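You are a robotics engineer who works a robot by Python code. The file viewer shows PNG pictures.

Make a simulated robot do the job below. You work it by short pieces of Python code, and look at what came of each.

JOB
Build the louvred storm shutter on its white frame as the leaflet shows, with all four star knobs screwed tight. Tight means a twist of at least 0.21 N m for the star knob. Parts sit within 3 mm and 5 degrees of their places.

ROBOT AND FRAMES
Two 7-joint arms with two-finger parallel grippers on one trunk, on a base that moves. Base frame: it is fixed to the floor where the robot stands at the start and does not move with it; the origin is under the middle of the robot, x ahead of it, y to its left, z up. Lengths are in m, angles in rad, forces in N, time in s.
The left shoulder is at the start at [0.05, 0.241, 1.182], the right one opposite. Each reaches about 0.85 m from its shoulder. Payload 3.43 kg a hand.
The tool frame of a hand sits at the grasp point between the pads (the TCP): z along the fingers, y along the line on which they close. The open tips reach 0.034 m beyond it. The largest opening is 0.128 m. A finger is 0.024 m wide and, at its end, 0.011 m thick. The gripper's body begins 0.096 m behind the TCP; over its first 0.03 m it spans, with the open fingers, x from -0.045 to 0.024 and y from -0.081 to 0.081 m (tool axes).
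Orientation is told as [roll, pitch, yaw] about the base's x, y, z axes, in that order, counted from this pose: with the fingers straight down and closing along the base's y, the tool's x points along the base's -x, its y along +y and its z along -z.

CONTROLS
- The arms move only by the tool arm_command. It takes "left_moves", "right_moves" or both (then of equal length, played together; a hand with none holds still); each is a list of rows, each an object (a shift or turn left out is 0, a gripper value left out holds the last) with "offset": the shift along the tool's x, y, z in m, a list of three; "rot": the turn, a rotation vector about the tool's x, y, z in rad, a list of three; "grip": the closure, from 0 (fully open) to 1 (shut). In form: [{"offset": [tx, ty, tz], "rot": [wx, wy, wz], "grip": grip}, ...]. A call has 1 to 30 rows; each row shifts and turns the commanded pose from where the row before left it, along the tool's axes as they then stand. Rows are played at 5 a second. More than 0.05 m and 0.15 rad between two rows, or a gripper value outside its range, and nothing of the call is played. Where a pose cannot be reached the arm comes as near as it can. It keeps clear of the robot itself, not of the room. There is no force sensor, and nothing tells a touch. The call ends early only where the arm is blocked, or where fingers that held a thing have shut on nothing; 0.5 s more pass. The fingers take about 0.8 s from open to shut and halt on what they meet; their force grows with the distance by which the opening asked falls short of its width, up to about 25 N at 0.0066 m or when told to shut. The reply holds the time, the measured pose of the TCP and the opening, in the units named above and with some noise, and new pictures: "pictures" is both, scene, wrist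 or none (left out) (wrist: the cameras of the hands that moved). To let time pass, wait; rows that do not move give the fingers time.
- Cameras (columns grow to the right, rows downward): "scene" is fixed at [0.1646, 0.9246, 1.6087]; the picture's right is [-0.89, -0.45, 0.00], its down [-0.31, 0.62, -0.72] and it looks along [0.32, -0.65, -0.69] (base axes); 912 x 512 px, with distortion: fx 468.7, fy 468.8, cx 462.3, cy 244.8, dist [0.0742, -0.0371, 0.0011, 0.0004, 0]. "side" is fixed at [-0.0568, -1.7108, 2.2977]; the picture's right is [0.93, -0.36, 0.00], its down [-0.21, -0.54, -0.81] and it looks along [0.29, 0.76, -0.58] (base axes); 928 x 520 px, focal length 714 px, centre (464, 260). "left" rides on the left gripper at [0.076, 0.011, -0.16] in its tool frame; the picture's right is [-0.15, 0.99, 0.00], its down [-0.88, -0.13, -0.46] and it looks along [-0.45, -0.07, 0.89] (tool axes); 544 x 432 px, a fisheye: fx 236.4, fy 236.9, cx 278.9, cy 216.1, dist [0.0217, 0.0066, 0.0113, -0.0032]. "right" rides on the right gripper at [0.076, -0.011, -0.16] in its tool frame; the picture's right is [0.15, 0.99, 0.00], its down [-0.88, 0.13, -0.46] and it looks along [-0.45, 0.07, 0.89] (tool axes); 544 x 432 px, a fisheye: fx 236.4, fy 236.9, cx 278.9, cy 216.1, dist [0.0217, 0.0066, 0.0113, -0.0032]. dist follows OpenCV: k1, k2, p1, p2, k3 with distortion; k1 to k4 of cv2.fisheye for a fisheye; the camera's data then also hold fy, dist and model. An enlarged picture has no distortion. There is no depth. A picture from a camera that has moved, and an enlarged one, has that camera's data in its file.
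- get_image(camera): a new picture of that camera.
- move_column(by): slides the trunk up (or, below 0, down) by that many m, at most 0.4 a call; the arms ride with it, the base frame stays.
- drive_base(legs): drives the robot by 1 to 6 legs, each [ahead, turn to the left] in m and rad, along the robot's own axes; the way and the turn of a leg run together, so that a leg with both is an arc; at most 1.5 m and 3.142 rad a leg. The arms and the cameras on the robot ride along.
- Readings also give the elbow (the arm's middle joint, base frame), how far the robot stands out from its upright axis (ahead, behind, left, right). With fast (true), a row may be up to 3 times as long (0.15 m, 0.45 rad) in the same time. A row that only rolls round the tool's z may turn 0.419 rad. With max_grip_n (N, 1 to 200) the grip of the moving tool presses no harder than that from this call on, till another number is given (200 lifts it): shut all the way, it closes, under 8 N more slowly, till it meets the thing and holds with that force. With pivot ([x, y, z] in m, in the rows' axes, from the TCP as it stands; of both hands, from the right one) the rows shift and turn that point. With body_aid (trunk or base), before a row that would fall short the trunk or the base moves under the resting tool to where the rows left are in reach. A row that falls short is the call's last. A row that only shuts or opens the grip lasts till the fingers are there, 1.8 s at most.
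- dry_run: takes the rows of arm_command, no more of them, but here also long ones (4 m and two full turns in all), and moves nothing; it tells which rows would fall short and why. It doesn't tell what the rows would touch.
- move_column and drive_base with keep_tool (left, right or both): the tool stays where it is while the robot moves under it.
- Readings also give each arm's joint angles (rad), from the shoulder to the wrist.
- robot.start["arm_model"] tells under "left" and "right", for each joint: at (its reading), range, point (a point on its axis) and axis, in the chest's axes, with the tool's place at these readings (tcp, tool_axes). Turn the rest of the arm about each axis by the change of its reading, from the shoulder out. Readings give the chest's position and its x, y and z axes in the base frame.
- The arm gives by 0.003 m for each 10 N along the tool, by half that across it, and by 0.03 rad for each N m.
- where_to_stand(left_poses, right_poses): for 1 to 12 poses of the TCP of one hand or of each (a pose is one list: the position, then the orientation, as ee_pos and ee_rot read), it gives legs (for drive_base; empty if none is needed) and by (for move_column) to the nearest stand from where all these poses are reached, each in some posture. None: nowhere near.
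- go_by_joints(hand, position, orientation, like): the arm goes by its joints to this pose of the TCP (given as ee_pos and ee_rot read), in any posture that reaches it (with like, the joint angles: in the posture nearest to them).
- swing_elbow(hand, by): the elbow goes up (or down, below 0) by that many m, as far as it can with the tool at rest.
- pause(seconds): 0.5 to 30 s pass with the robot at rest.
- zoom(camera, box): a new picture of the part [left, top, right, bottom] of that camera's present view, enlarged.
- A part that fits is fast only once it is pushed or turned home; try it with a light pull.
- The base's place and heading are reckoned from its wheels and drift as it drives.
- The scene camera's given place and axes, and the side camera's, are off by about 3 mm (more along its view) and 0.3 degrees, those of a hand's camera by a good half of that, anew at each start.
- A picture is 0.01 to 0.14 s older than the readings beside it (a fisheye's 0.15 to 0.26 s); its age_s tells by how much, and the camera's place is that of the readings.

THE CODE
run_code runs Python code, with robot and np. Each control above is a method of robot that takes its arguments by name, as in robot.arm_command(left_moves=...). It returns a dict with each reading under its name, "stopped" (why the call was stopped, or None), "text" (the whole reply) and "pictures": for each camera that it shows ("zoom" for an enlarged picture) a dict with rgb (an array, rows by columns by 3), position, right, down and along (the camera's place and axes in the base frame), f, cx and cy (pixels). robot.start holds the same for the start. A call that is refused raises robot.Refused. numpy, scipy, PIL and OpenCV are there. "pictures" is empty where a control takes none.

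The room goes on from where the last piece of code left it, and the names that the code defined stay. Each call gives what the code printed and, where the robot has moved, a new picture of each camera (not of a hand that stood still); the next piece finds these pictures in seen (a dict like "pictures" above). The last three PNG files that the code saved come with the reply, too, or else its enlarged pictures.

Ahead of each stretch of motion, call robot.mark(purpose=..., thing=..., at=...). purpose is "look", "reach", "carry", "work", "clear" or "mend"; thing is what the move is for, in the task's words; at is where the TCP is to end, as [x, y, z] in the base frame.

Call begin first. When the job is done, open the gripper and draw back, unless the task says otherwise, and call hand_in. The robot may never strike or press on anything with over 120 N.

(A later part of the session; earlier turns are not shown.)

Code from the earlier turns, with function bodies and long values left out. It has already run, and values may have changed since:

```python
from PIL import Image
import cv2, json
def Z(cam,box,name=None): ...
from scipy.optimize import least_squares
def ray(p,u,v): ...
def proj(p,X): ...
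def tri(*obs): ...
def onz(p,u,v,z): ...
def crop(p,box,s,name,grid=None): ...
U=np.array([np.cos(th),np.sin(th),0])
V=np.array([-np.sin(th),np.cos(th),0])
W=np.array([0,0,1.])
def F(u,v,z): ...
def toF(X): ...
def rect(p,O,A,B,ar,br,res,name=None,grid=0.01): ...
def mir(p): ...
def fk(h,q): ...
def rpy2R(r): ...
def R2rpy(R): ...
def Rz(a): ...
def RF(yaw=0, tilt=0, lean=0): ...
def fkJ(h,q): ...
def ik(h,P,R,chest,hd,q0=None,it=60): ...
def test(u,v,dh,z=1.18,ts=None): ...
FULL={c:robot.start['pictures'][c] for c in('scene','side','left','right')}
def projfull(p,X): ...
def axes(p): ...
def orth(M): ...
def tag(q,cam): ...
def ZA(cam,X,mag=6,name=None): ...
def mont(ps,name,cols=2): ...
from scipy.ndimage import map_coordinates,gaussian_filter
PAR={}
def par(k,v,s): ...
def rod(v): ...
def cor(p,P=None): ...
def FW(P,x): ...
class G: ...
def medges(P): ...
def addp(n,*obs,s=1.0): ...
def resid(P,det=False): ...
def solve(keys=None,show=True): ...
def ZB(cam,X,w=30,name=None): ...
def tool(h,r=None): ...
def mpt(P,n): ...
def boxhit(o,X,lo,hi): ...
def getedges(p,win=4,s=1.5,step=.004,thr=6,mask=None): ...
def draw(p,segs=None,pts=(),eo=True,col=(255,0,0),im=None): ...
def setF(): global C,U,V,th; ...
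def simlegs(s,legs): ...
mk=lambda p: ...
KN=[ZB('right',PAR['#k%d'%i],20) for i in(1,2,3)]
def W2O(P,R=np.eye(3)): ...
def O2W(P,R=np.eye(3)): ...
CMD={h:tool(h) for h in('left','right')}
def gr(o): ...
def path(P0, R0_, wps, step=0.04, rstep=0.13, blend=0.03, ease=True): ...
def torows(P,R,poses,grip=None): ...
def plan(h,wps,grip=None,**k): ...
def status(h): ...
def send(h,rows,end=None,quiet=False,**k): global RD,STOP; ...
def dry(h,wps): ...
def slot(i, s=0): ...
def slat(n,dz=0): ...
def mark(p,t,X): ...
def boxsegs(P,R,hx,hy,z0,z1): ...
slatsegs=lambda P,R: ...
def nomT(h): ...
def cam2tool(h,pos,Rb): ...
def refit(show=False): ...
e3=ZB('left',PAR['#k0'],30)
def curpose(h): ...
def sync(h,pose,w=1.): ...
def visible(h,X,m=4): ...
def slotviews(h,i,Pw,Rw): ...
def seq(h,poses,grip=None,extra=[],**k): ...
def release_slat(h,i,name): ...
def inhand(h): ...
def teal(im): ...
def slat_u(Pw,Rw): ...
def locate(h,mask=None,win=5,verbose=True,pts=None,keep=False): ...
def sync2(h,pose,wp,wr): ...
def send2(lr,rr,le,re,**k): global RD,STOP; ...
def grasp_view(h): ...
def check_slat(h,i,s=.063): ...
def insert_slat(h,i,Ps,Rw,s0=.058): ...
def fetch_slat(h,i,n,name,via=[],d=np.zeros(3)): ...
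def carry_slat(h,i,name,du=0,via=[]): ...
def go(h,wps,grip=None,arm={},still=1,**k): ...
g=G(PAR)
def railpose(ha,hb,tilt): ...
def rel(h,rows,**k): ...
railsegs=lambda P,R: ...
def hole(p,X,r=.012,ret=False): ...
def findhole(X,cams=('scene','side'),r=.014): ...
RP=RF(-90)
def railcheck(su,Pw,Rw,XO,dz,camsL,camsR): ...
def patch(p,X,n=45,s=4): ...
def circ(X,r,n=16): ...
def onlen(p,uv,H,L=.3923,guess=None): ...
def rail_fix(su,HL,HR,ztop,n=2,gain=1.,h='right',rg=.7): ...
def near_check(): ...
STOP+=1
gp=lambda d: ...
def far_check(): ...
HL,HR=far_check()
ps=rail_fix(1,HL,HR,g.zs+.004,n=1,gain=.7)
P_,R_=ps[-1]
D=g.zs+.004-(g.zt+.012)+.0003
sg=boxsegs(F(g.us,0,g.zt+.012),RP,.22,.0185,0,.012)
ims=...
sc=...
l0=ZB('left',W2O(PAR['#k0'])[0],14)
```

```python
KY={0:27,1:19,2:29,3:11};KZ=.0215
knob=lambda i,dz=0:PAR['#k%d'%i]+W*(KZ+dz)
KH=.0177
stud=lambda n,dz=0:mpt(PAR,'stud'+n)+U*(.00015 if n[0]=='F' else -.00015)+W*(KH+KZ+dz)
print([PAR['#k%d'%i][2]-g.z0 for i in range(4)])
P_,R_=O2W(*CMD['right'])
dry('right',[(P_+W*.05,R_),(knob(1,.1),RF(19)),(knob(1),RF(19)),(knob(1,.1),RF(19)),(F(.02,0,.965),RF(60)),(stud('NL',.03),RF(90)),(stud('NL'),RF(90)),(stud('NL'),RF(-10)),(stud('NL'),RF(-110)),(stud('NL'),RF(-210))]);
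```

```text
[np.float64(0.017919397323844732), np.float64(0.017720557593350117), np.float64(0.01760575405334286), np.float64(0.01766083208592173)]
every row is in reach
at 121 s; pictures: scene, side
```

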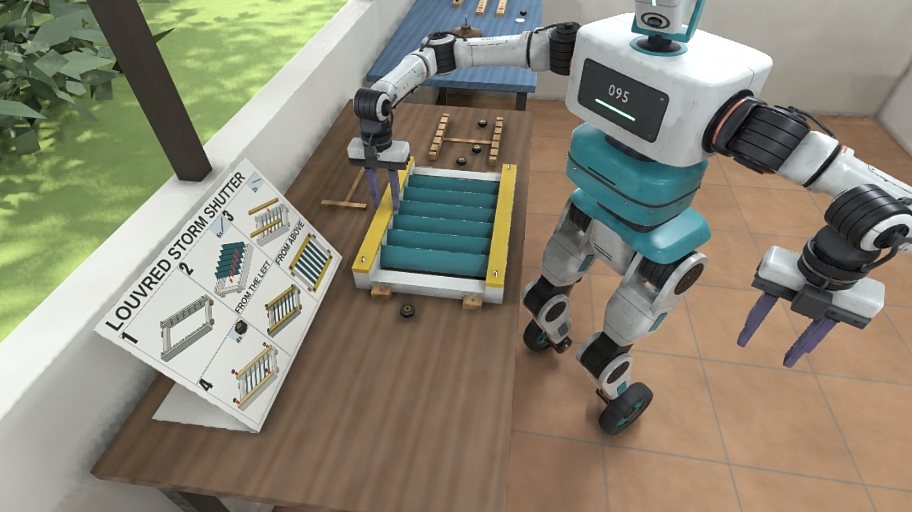

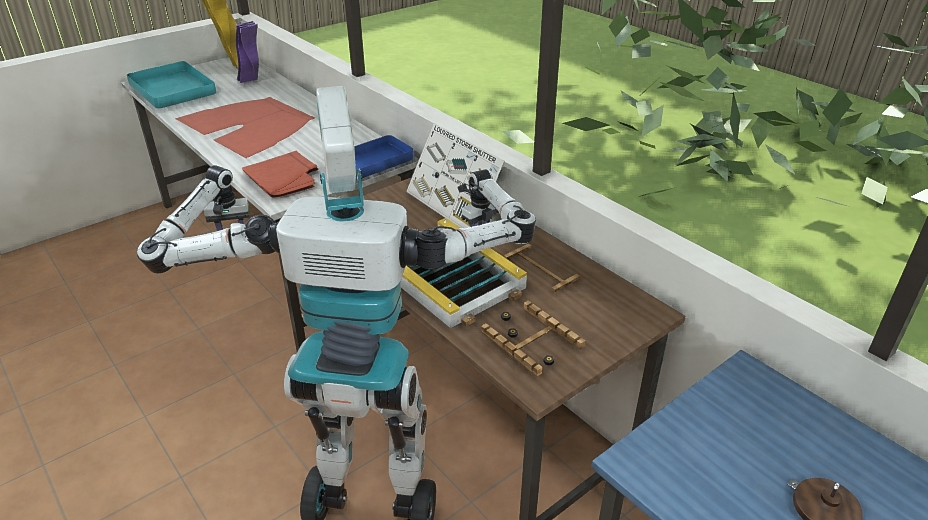

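```python
mark('clear','second yellow rail',P_+W*.05)
send('right',[dict(grip=gr(.048))],quiet=True)
mark('reach','first star knob',knob(1))
go('right',[(P_+W*.055,R_),(knob(1,.1),RF(19)),(knob(1,.022),RF(19))],step=.035)
def khole(p,X,r=.016):
    c=cor(p);uv=proj(c,X);s=c['f']/np.linalg.norm(X-c['position']);n=int(r*s)
    x0,y0=max(0,int(uv[0])-n),max(0,int(uv[1])-n)
    im=cv2.resize(p['rgb'][y0:y0+2*n,x0:x0+2*n],None,fx=3,fy=3,interpolation=cv2.INTER_CUBIC).astype(float);s*=3
    y=im[...,1]-im[...,2]+np.where(im.min(2)>200,80,0)*0
    m=(y<.58*np.percentile(y,96)).astype(np.uint8);k,lab,st,ce=cv2.connectedComponentsWithStats(m);best=None
    for i in range(1,k):
        x,yy,w,h,ar=st[i]
        if x==0 or yy==0 or x+w>=m.shape[1] or yy+h>=m.shape[0] or not(.2<ar/(np.pi*(.0033*s)**2)<1.5): continue
        if best is None or ar>st[best][4]: best=i
    return None if best is None else (ce[best]+.5)/3-.5+[x0,y0]
def findknob(X,cams,mark_=None):
    obs={};ims=[]
    for cam in cams:
        p=ZA(cam,X) if cam in('scene','side') else ZB(cam,W2O(X)[0],32)
        uv=khole(p,X);im=p['rgb'].copy()
        q=patch(p,X-W*.008,68,4) if cam in('scene','side') else p
        im=draw(q,[],[] if mark_ is None else [mark_])
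        if uv is not None:
            obs[cam]=(cor(p),*uv);w=proj(cor(q),onz(*obs[cam],X[2]));cv2.circle(im,(int(round(w[0])),int(round(w[1]))),3,(0,255,0),1)
        ims.append(im)
    mont(ims,'h%d.png'%STOP,3);return obs
def knob_in_tool(h,X):
    Pw,Rw=inhand(h);o=findknob(X,(h,'scene','side'))
    K=onz(*o[h],X[2]);t=Rw.T@(K-Pw);print('knob in tool mm',t*1000,'vs model',(toF(K)-toF(X))*1000,list(o));return t,Pw,Rw
t,Pw,Rw=knob_in_tool('right',PAR['#k1'])
sg=boxsegs(Pw,Rw,.012,.025,.0339,.034)
mont([draw(patch(ZA(c,Pw),Pw-W*.03,90,3),sg) for c in('scene','side')],'b.png')
```

```text
right t 126.4 F [-0.0006 -0.2987  0.8826] rpy [ 0.34  0.17 19.01] err mm [-2.1 -2.4  0.7] mrad [4.7 4.8 0.2] open 0.0483 q [1.335, 2.011, -1.67, 2.374, -1.723, 1.281, -2.363] stopped None
knob in tool mm [-0.5885  0.1837 44.2055] vs model [-0.4962 -2.6897  0.    ] ['right', 'side']
at 126 s; pictures: scene, right, side, h58.png, b.png
```

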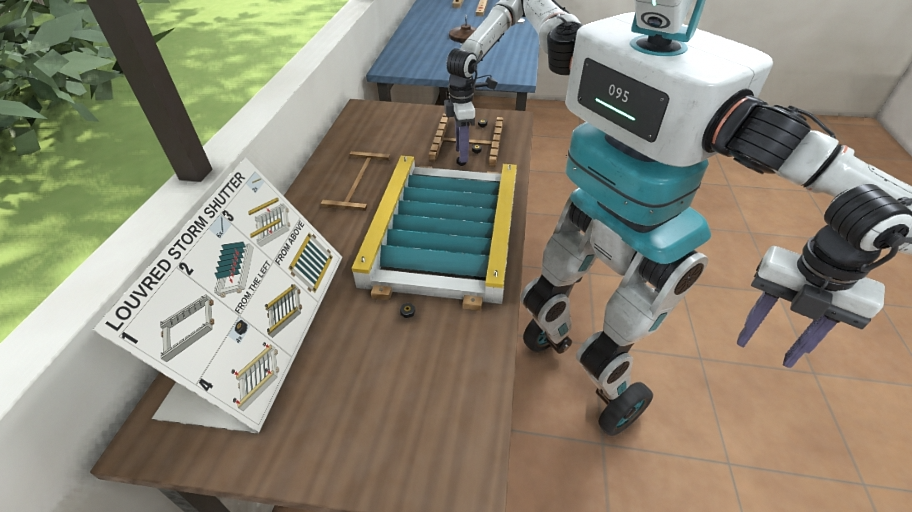

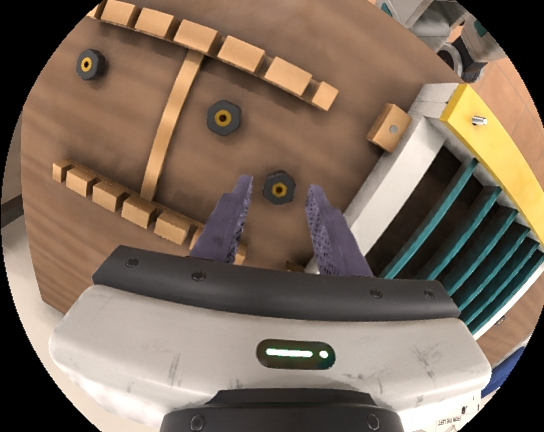

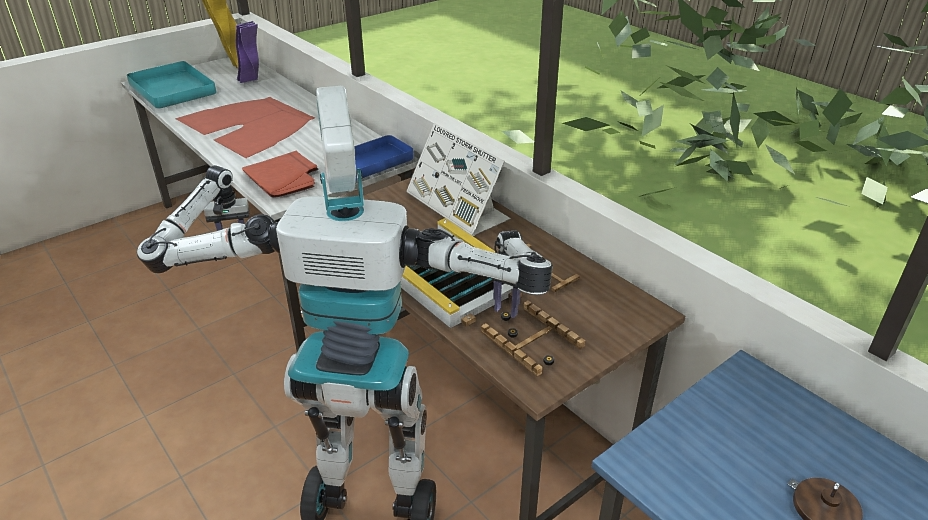

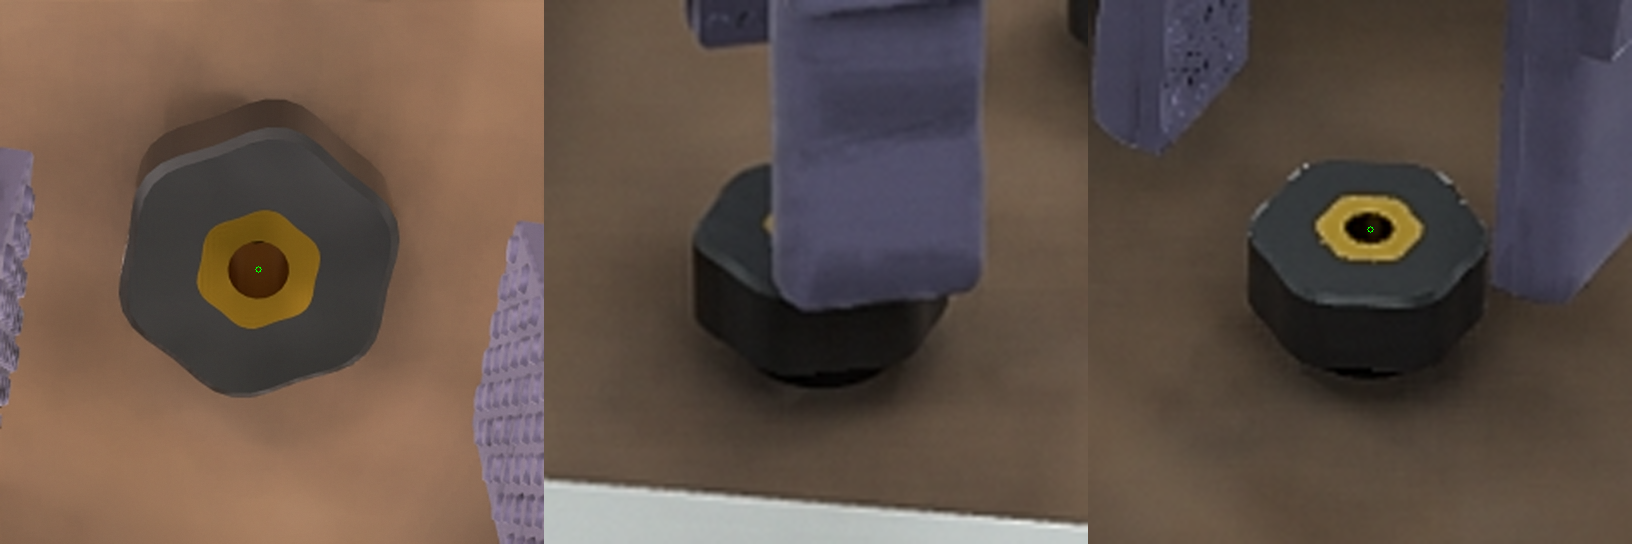

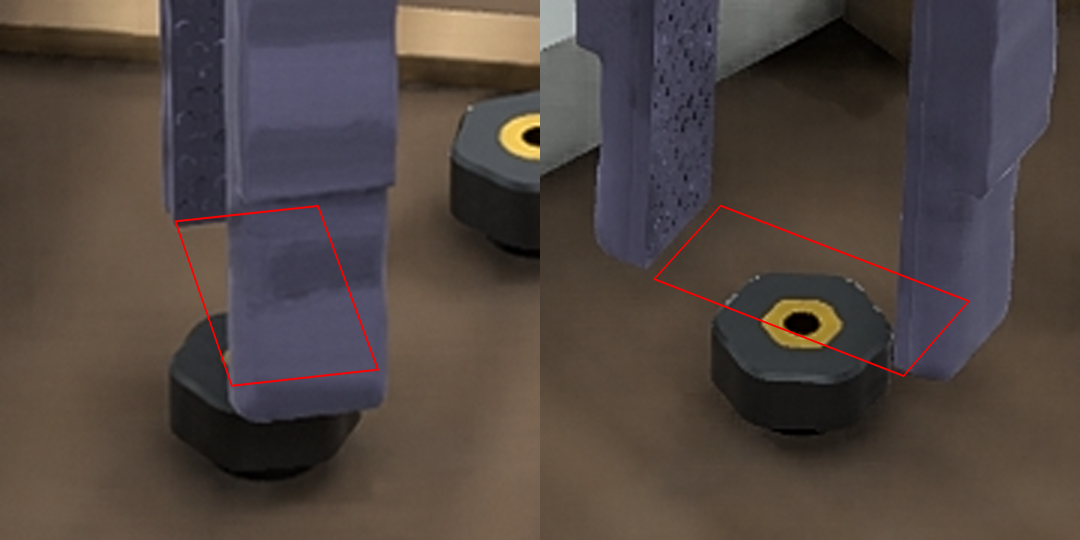

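```python
def descend_knob(h,t):
    d=t[2]-KZ
    rel(h,[dict(offset=[t[0]*.5,t[1]*.5,d*.35]),dict(offset=[t[0]*.4,t[1]*.4,d*.35]),dict(offset=[0,0,d*.2]),dict(offset=[0,0,d*.1]),dict()])
descend_knob('right',t)
t,Pw,Rw=knob_in_tool('right',PAR['#k1'])
sg=boxsegs(Pw,Rw,.012,.025,.0339,.034)
mont([draw(patch(ZA(c,Pw),Pw-W*.03,90,3),sg) for c in('scene','side')],'b.png')
```

```text
right t 127.5 F [ 0.0015 -0.2968  0.8604] rpy [ 0.34  0.29 19.01] err mm [-0.4 -0.8  1.2] mrad [4.  6.7 0.2] open 0.0483 q [1.302, 1.974, -1.73, 2.349, -1.78, 1.21, -2.339] stopped None
knob in tool mm [ 1.2133 -0.4601 22.0276] vs model [-0.1248 -2.2701  0.    ] ['right', 'side']
at 128 s; pictures: scene, right, side, h59.png, b.png
```

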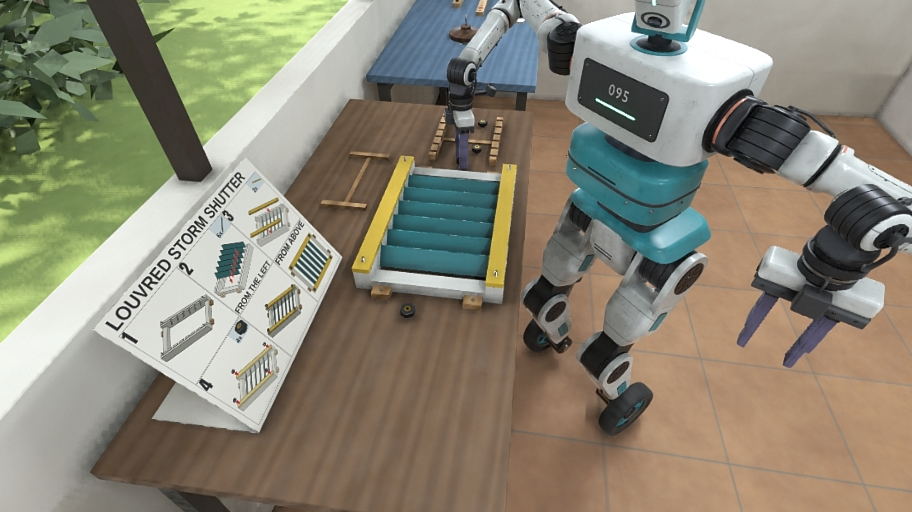

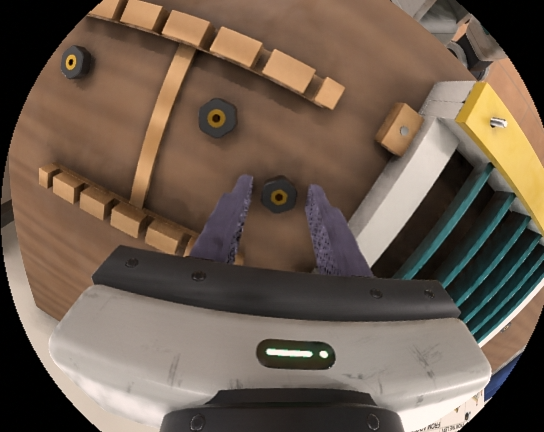

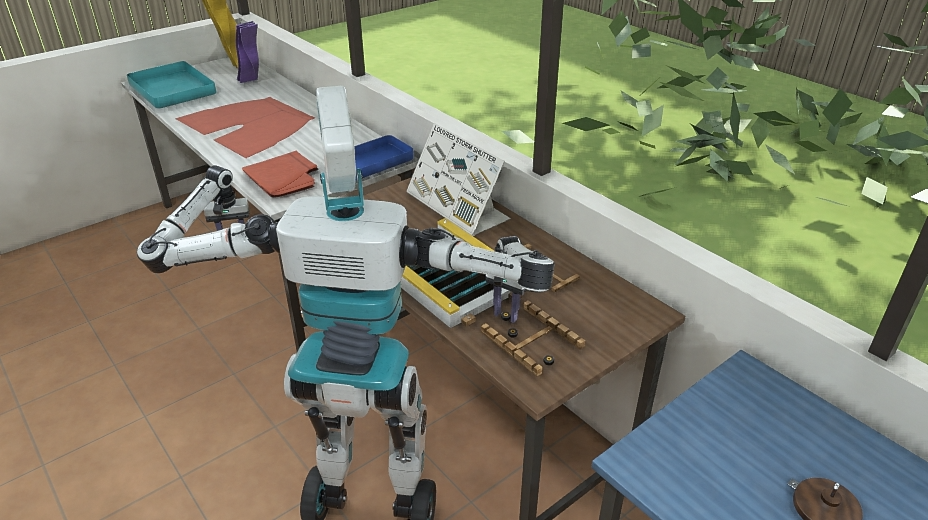

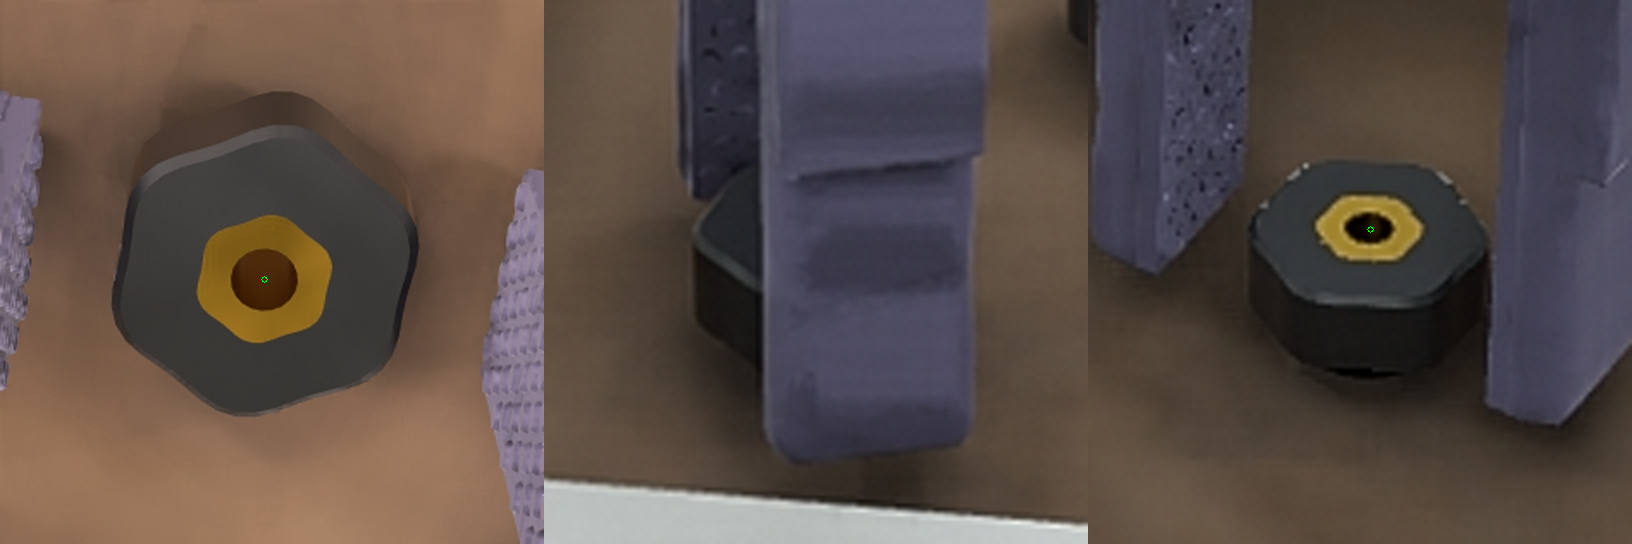

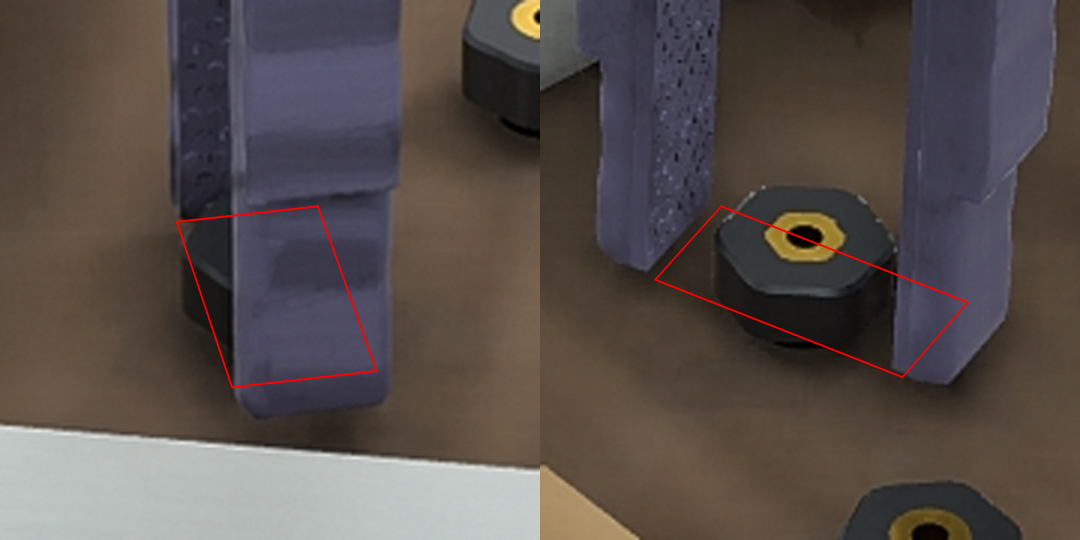

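```python
rel('right',[dict(offset=[t[0]*.85,t[1]*.5,0]),dict(grip=1.)])
t,Pw,Rw=knob_in_tool('right',PAR['#k1']);TK={'right':t}
sync2('right',(PAR['#k1']-Rw@t,Rw),.8,.5)
mark('carry','first star knob',stud('NL'))
P_,R_=O2W(*CMD['right'])
go('right',[(P_+W*.1,R_),(F(.0,-.02,.965),RF(60)),(stud('NL',.03),RF(95)),(stud('NL',.005),RF(95))],step=.035)
Pw,Rw=inhand('right');X=Pw+Rw@t
o=findknob(X,('right','scene'),stud('NL')*[1,1,0]+W*X[2]);print(toF(X),toF(onz(*o['scene'],X[2])),toF(tri(o['scene'],o['right'])[0]))
nomask=lambda X:(X[:,2]<g.zt-.002)
locate('left',mask=nomask,pts=[F(-.15,.2,.84),F(-.15,.05,.84),F(.14,.22,.84)])
l0=ZB('left',W2O(X)[0],16);mont([draw(l0,circ(X,.016)+circ(X-W*KH,.009)+circ(mpt(PAR,'studNL'),.0022)+circ(mpt(PAR,'studNL')-W*.0114,.003))]+locate.ims[:2],'b.png',3)
```

```text
right t 128.6 F [ 0.     -0.2984  0.8609] rpy [ 0.34  0.17 19.01] err mm [-1.  -1.8  1.7] mrad [4.7 4.8 0.2] open 0.029 q [1.3, 1.979, -1.73, 2.353, -1.782, 1.206, -2.337] stopped None
knob in tool mm [-0.6989  0.0679 22.8206] vs model [-0.0764 -2.5225  0.    ] ['right', 'side']
right t 133.1 F [-0.1431  0.1975  0.9404] rpy [-0.    0.06 95.1 ] err mm [0.4 1.3 0.6] mrad [-1.  -0.1  1.7] open 0.029 q [1.478, 0.141, -1.47, 1.524, -1.665, 1.656, -2.693] stopped None
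Traceback (most recent call last):
  File "code69", line 9, in <module>
    o=findknob(X,('right','scene'),stud('NL')*[1,1,0]+W*X[2]);print(toF(X),toF(onz(*o['scene'],X[2])),toF(tri(o['scene'],o['right'])[0]))
                                                                                                                         ~^^^^^^^^^
KeyError: 'right'
at 133 s; pictures: scene, right, side, h60.png, h61.png
```

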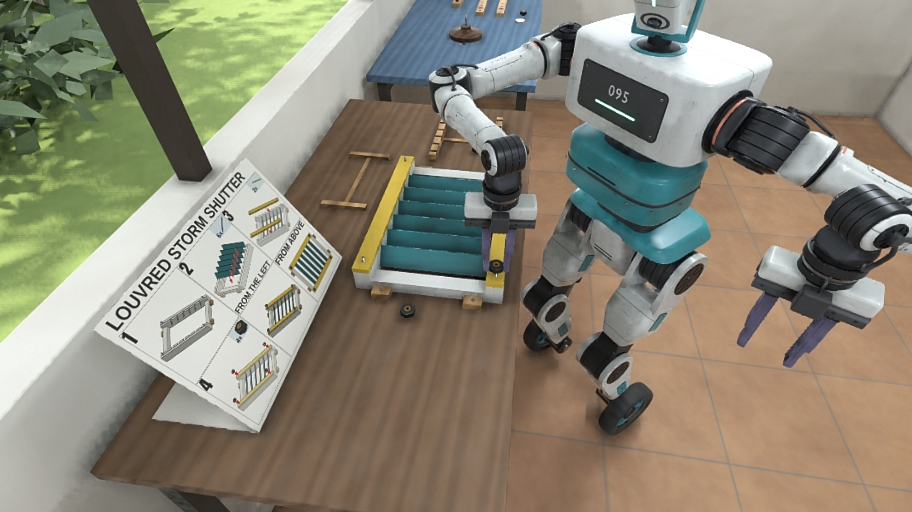

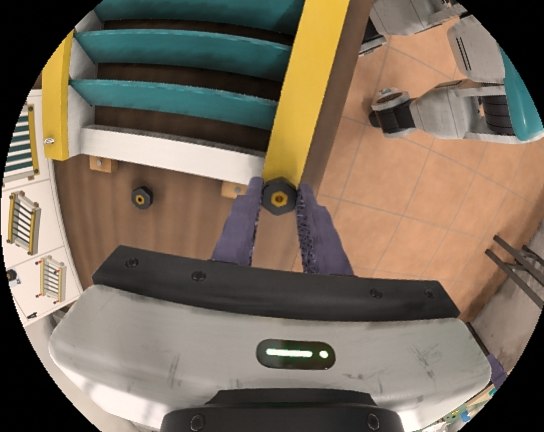

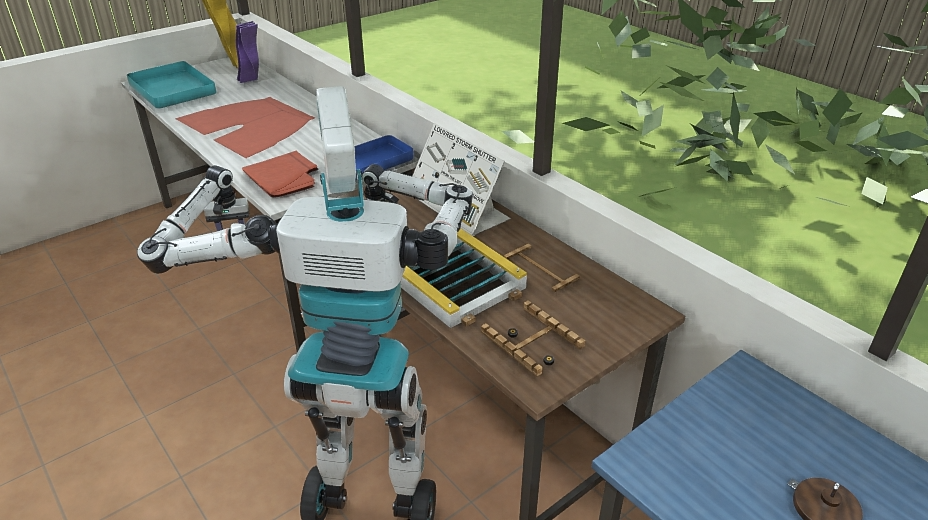

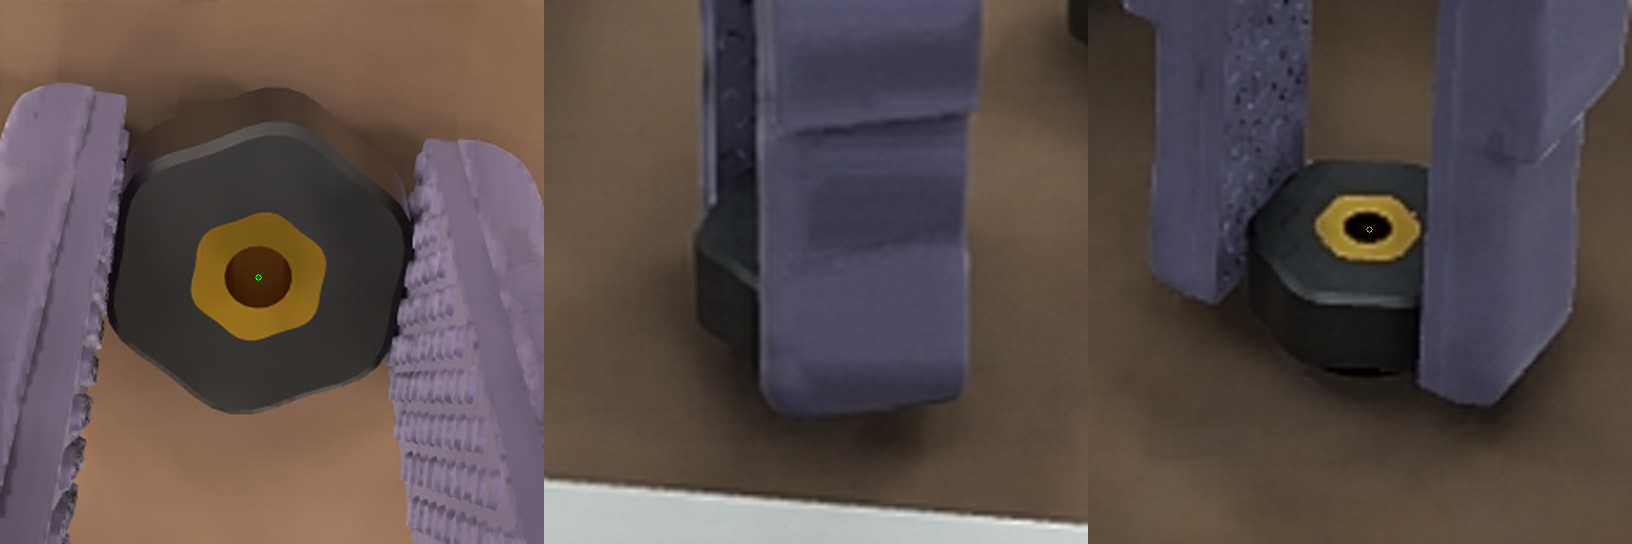

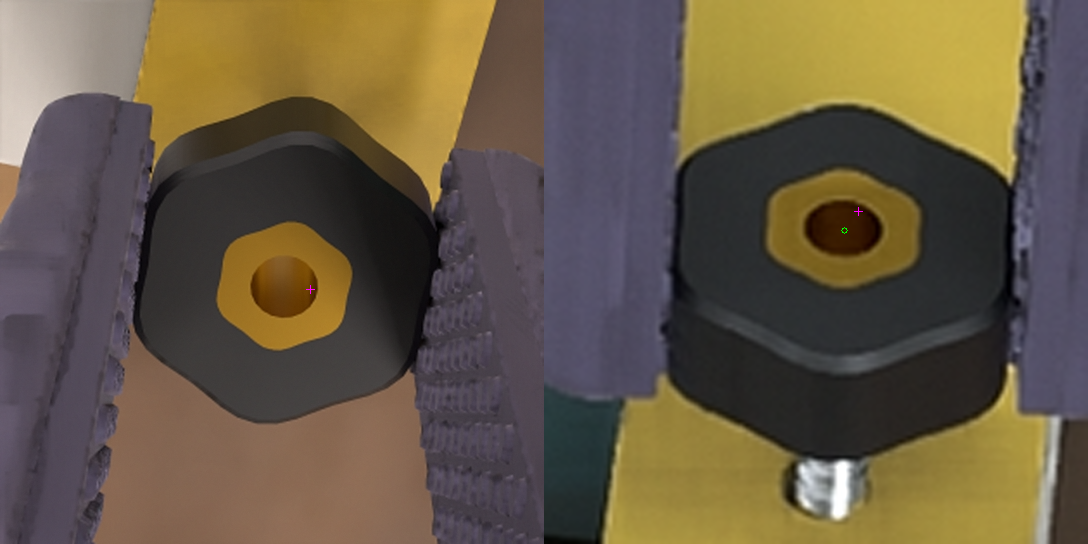

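```python
def crop(p,box,s,name,grid=None):
    x0,y0,x1,y1=box
    im=cv2.resize(p['rgb'][y0:y1,x0:x1],None,fx=s,fy=s,interpolation=cv2.INTER_CUBIC)
    q=dict(p);q['rgb']=im;q['f']=p['f']*s;q['cx']=(p['cx']-x0)*s;q['cy']=(p['cy']-y0)*s
    if name: Image.fromarray(im).save(name)
    return q
_khole=khole
def khole(p,X,r=.016):
    if p['cam'] in('scene','side'): return _khole(p,X,.011)
    c=cor(p);uv=proj(c,X);s=c['f']/np.linalg.norm(X-c['position']);im=p['rgb'].astype(float)
    m=((im[...,0]-im[...,2]>45)|(im.min(2)>215)).astype(np.uint8);best=None
    for cn in cv2.findContours(m,cv2.RETR_LIST,cv2.CHAIN_APPROX_NONE)[0]:
        M=cv2.moments(cv2.convexHull(cn));a=M['m00']/(np.pi*(.0068*s)**2)
        if .5<a<1.3:
            ce=np.array([M['m10'],M['m01']])/M['m00']
            if np.linalg.norm(ce-uv)<.008*s and(best is None or np.linalg.norm(ce-uv)<np.linalg.norm(best-uv)): best=ce
    return best
o=findknob(X,('right','scene'),stud('NL')*[1,1,0]+W*X[2]);print(toF(X),toF(onz(*o['scene'],X[2])),toF(tri(o['scene'],o['right'])[0]))
nomask=lambda X:(X[:,2]<g.zt-.002)
locate('left',mask=nomask,pts=[F(-.15,.2,.84),F(-.15,.05,.84),F(.14,.22,.84)])
l0=ZB('left',W2O(X)[0],14);r0=ZB('right',W2O(PAR['#scNL'])[0],25);r1=ZB('right',W2O(PAR['#k0'])[0],25);r2=ZB('right',W2O(mpt(PAR,'studFL'))[0],20)
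mont([draw(l0,circ(X,.016)+circ(X-W*KH,.009)+circ(mpt(PAR,'studNL'),.0022)+circ(mpt(PAR,'studNL')-W*.0114,.003))]+locate.ims[:2]+[draw(r0,[],[PAR['#scNL']]),draw(r1,[],[PAR['#k0']]),draw(r2,[],[mpt(PAR,'studFL')])],'b.png',3)
```

```text
[-0.141   0.1966  0.918 ] [-0.1426  0.1986  0.918 ] [-0.1418  0.1971  0.9164]
loc left [59, 56, 14] rms 0.34 [ 0.8  0.1  0.9 -0.2  2.2 -0.2] F [-0.572   0.3802  1.0089] [-0.01 -0.27 63.76] vs cmd mm [-0.7  2.4 -1.1] mrad [ 3.7  1.4 -0.9]
at 133 s; pictures: h61.png, b.png
```

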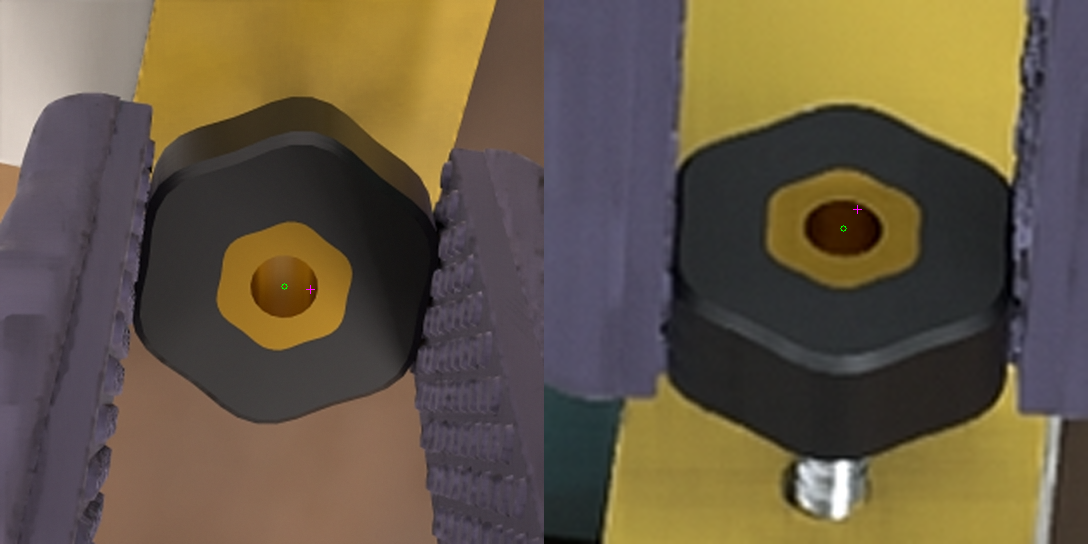

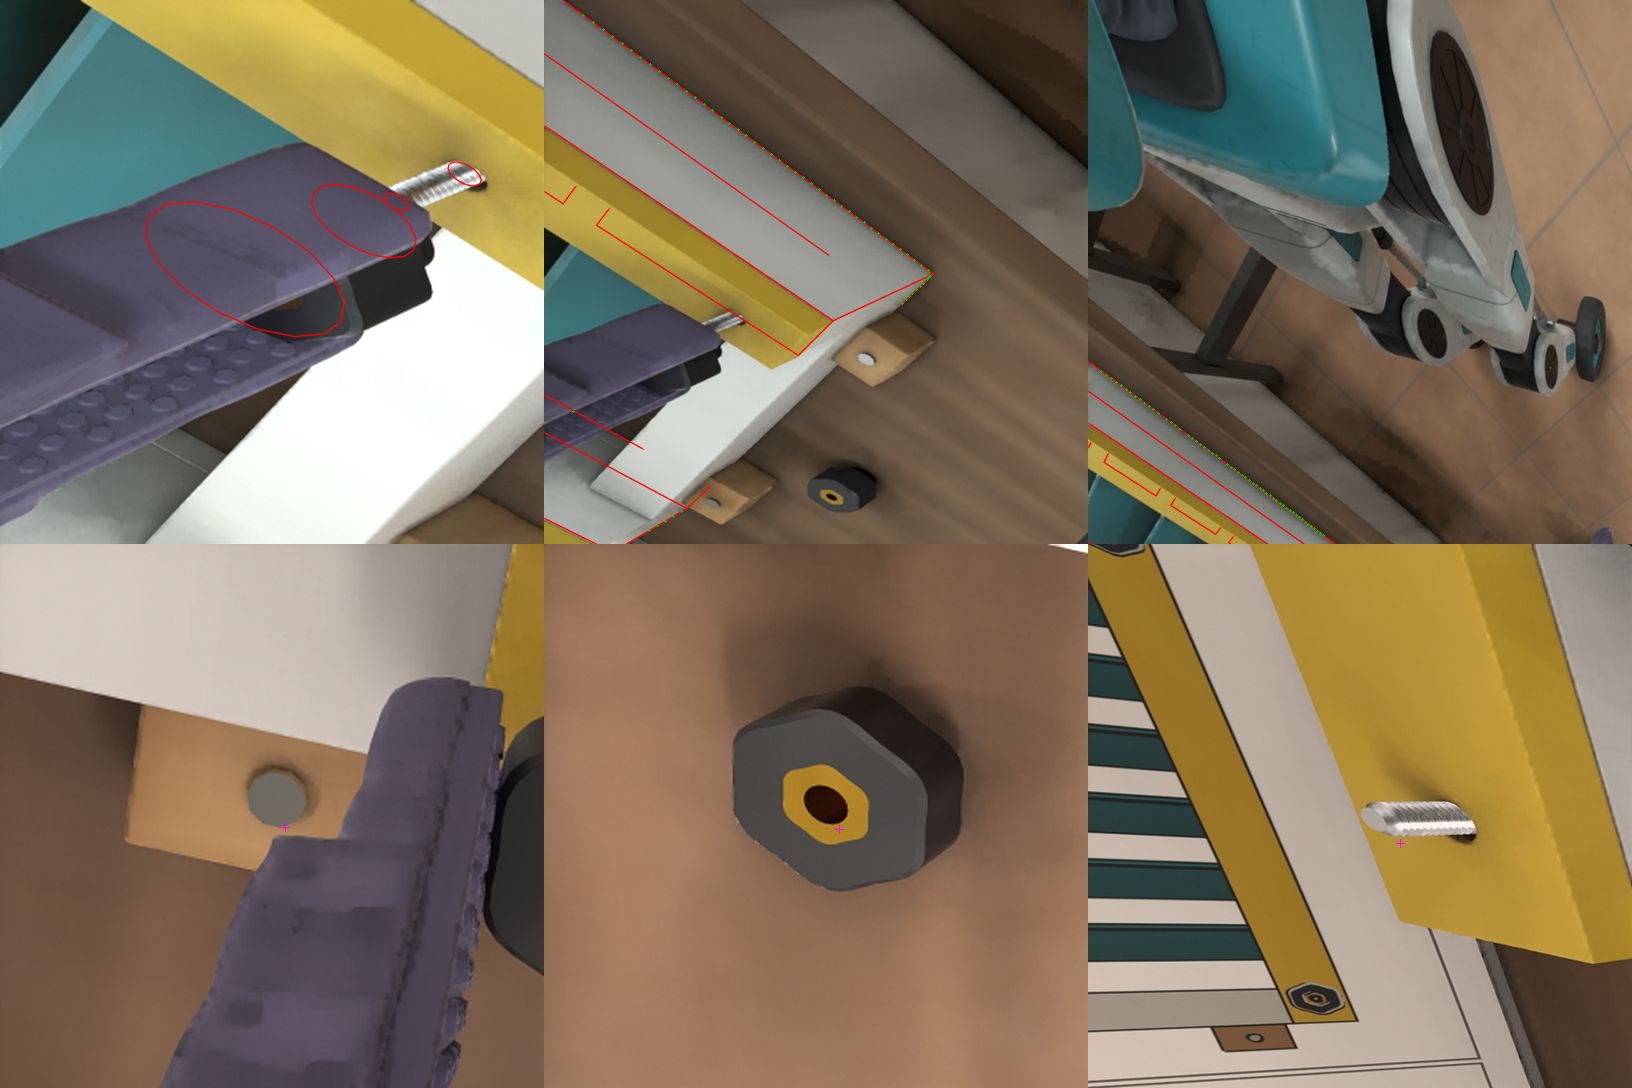

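```python
def screw(p,X):
    c=cor(p);uv=proj(c,X);s=c['f']/np.linalg.norm(X-c['position']);im=gaussian_filter(p['rgb'].astype(float),(1,1,0))
    m=((im[...,0]-im[...,2])/(im[...,0]+1)<.25).astype(np.uint8);best=None
    for cn in cv2.findContours(m,cv2.RETR_LIST,cv2.CHAIN_APPROX_NONE)[0]:
        M=cv2.moments(cn);a=M['m00']/(np.pi*(.004*s)**2)
        if .45<a<1.5:
            ce=np.array([M['m10'],M['m01']])/M['m00']
            if np.linalg.norm(ce-uv)<.008*s: best=ce
    return best
def locpts(h,names,extra=[]):
    inhand(h);k=(h,STOP);obs=list(extra)
    for n in names:
        X=PAR[n]
        if not visible(h,X): continue
        p=ZB(h,W2O(X)[0],25);uv=screw(p,X) if 'sc' in n else khole(p,X)
        if uv is not None: obs.append((n,p,uv))
    def f(e):
        P=dict(PAR);P[k]=e
        return np.r_[np.concatenate([(proj(cor(p,P),mpt(PAR,n))-uv)/2 for n,p,uv in obs]+[[]]),e/[.003,.003,.003,.0015,.0015,.002]]
    o=least_squares(f,np.zeros(6),x_scale=.001);PAR[k]=o.x;print('locpts',[n for n,_,_ in obs],(o.x*1000).round(1),(o.fun[:-6]*2).round(1))
    return curpose(h)
Pw,Rw=locpts('right',['#scNL','#k0'],[('studFL',r2,np.array([285,272.5]))])
def knob_vs_stud(n,h,cams):
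    Pw,Rw=curpose(h);X=Pw+Rw@TK[h];o=findknob(X,cams,stud(n)*[1,1,0]+W*X[2])
    use=[o[c] for c in('scene','side') if c in o]
    if len(use)<2: use=use+[o[h]]
    K,e=tri(*use);B=K+Rw[:,2]*KH;d=toF(B)-toF(stud(n,-KH-KZ))
    print('seen by',list(o),'top',toF(K),e.round(2),'bottom - stud top mm',(d*1000).round(2),'in tool',(Rw.T@(K-Pw)*1000).round(2));return d
d=knob_vs_stud('NL','right',('right','scene'))
```

```text
locpts ['studFL', '#scNL'] [ 0.7  3.4  2.9 -0.2  0.2 -0.5] [ 0.   0.4  0.  -0.1]
seen by ['right', 'scene'] top [-0.1426  0.1997  0.9192] [0.08 0.08] bottom - stud top mm [1.02 3.57 5.93] in tool [ 0.26 -0.04 20.66]
at 133 s; pictures: h61.png
```

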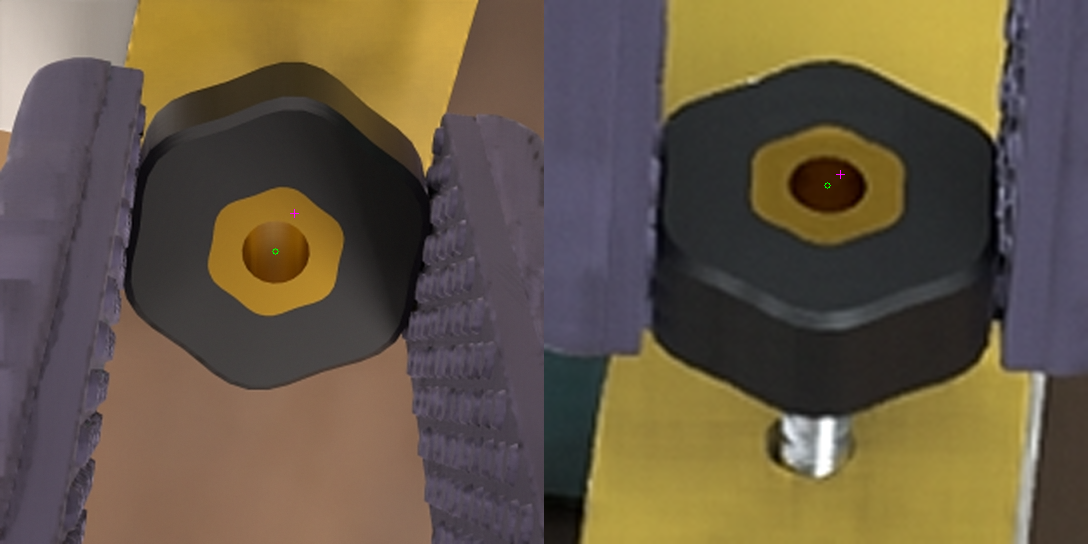

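```python
def khole(p,X,r=.016):
    if p['cam'] in('scene','side'): return _khole(p,X,.011)
    c=cor(p);uv=proj(c,X);s=c['f']/np.linalg.norm(X-c['position']);im=p['rgb'].astype(float);cs=abs((X-c['position'])[2])/np.linalg.norm(X-c['position'])
    m=((im[...,0]-im[...,2]>45)|(im.min(2)>215)).astype(np.uint8);best=None;ba=0
    for cn in cv2.findContours(m,cv2.RETR_LIST,cv2.CHAIN_APPROX_NONE)[0]:
        M=cv2.moments(cv2.convexHull(cn));a=M['m00']/(np.pi*(.0068*s)**2*cs)
        if .5<a<1.4:
            ce=np.array([M['m10'],M['m01']])/M['m00']
            if np.linalg.norm(ce-uv)<.008*s and a>ba: best=ce;ba=a
    return best
def knob_fix(h,d,gap,gain=.8,n=2):
    P,R=O2W(*CMD[h]);D=-(U*d[0]+V*d[1])*gain-W*(d[2]-gap)
    seq(h,[(P+D*(k+1)/n,R) for k in range(n)],extra=[dict()])
knob_fix('right',d,.003,.75,3)
Pw,Rw=locpts('right',['#scNL','#k0']);TK['right']=np.array([0,0,.0213])
d=knob_vs_stud('NL','right',('right','scene'))
```

```text
right t 134.0 F [-0.1438  0.1947  0.9374] rpy [ 0.    0.17 94.98] err mm [0.5 1.3 0.6] mrad [-3.  -0.3 -0.3] open 0.029 q [1.473, 0.145, -1.473, 1.534, -1.67, 1.653, -2.686] stopped None
locpts [] [0. 0. 0. 0. 0. 0.] []
seen by ['right', 'scene'] top [-0.143   0.195   0.9126] [0.87 0.87] bottom - stud top mm [ 0.62 -1.26 -0.63] in tool [-1.64  0.92 25.45]
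at 134 s; pictures: scene, right, side, h62.png
```

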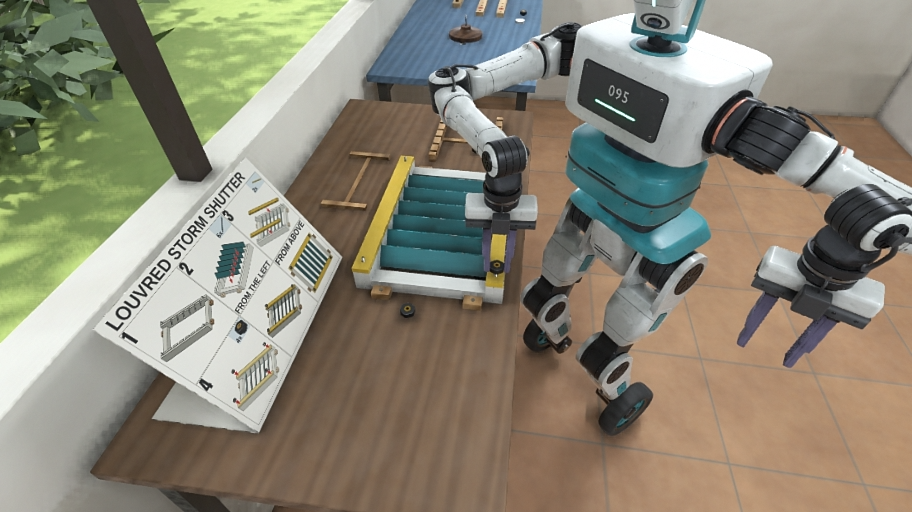

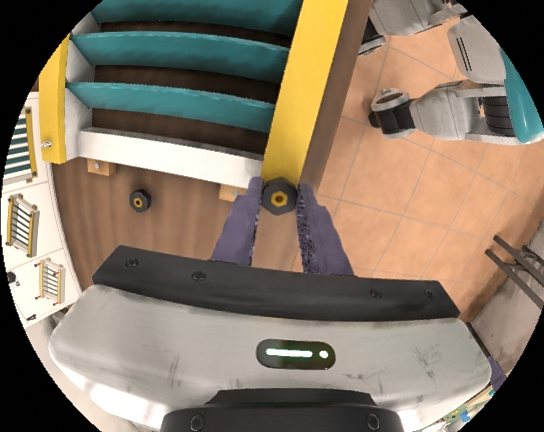

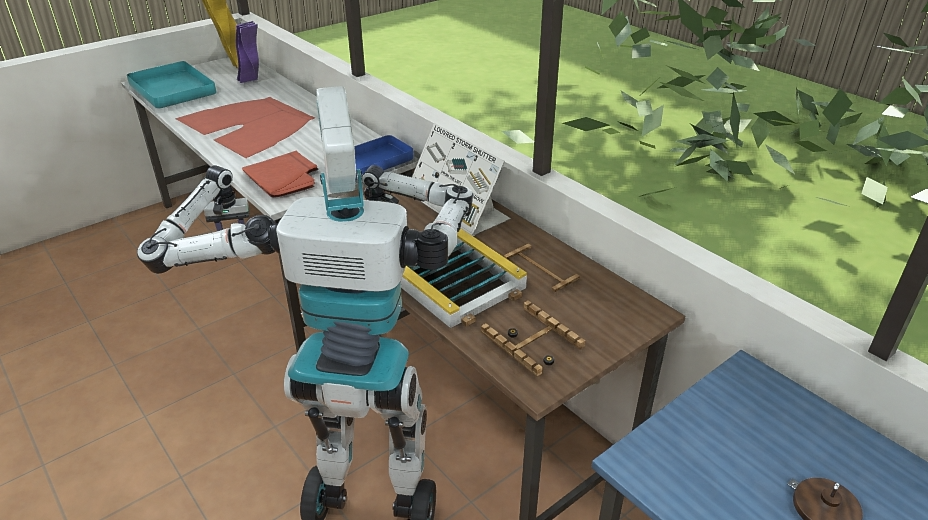

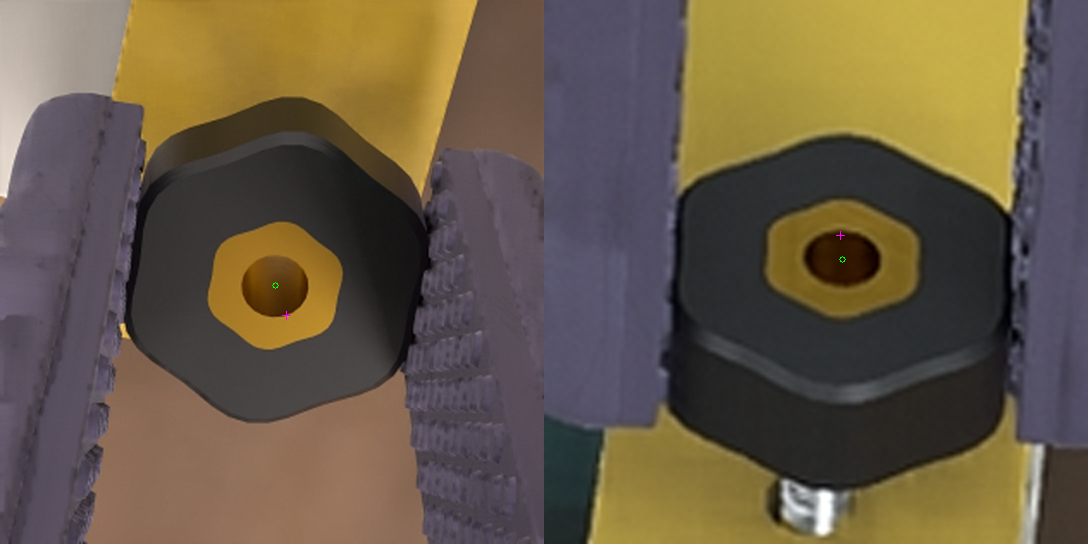

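```python
r0=ZB('right',W2O(PAR['#scNL'])[0],25);r1=ZB('right',W2O(PAR['#k0'])[0],25);r2=ZB('right',W2O(mpt(PAR,'studFL'))[0],20)
print(visible('right',PAR['#k0']),khole(r1,PAR['#k0']),r1['f'],np.linalg.norm(PAR['#k0']-r1['position']),r1['cx'],r1['cy'],r1['along'],FULL['right']['along'])
mont([draw(r0,[],[PAR['#scNL']]),draw(r1,[],[PAR['#k0']]),draw(r2,[],[mpt(PAR,'studFL')])],'b.png',3)
```

```text
True None 1784.5 0.3398095024090739 1481.8 371.7 [-0.2383  0.3841 -0.8921] [-0.2383  0.3841 -0.8921]
at 134 s; pictures: b.png
```

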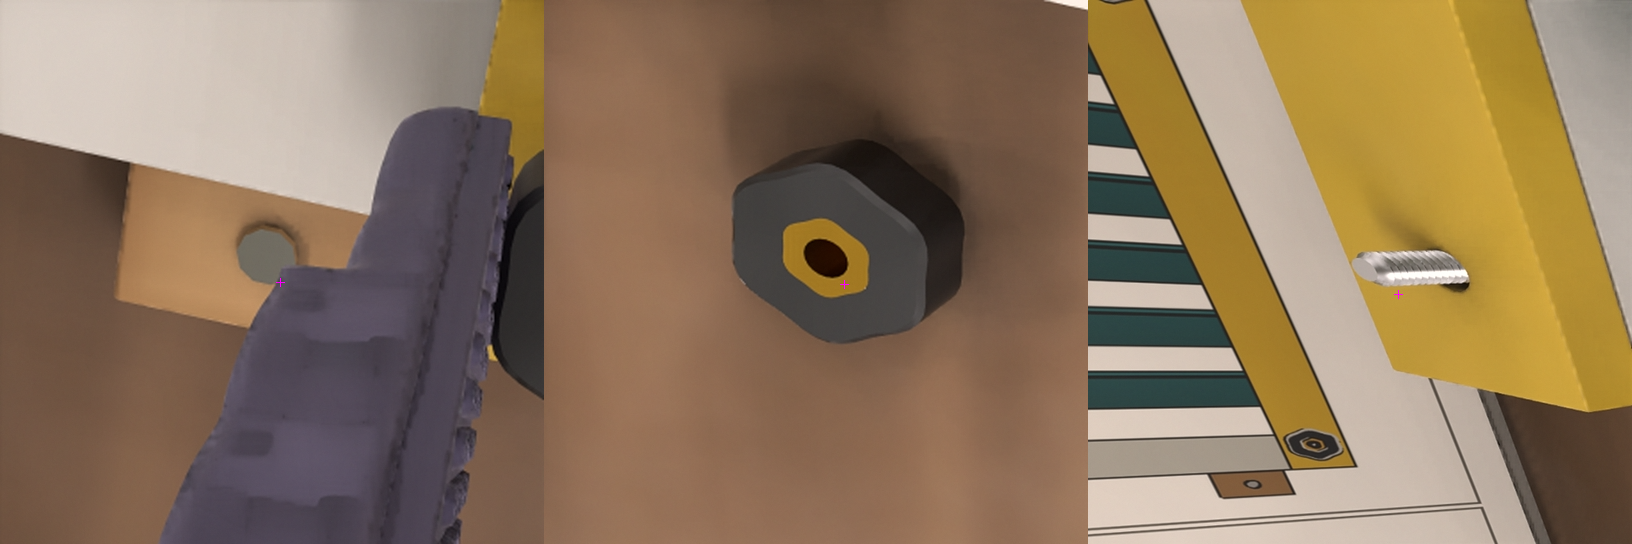

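```python
def parea(c,X,r): return cv2.contourArea(proj(c,np.array([a for a,b in circ(X,r,32)])).astype(np.float32))
def khole(p,X,r=.016):
    if p['cam'] in('scene','side'): return _khole(p,X,.011)
    c=cor(p);uv=proj(c,X);A=parea(c,X,.0068);im=p['rgb'].astype(float)
    m=((im[...,0]-im[...,2]>45)|(im.min(2)>215)).astype(np.uint8);best=None;ba=0
    for cn in cv2.findContours(m,cv2.RETR_LIST,cv2.CHAIN_APPROX_NONE)[0]:
        M=cv2.moments(cv2.convexHull(cn));a=M['m00']/A
        if .65<a<1.4:
            ce=np.array([M['m10'],M['m01']])/M['m00']
            if np.linalg.norm(ce-uv)<1.5*np.sqrt(A/np.pi) and a>ba: best=ce;ba=a
    return best
Pw,Rw=locpts('right',['#k0'],[('#scNL',r0,np.array([266,256.])),('studFL',r2,np.array([276,270.]))])
d=knob_vs_stud('NL','right',('right','scene'))
```

```text
locpts ['#scNL', 'studFL', '#k0'] [ 1.2  3.2  3.2 -1.   0.2 -0.2] [ 0.9 -1.3  1.7 -1.4 -2.4  2.9]
seen by ['right', 'scene'] top [-0.144   0.1974  0.9155] [0.04 0.04] bottom - stud top mm [-0.39  1.25  2.21] in tool [ 0.04 -0.18 21.31]
at 134 s; pictures: h62.png
```

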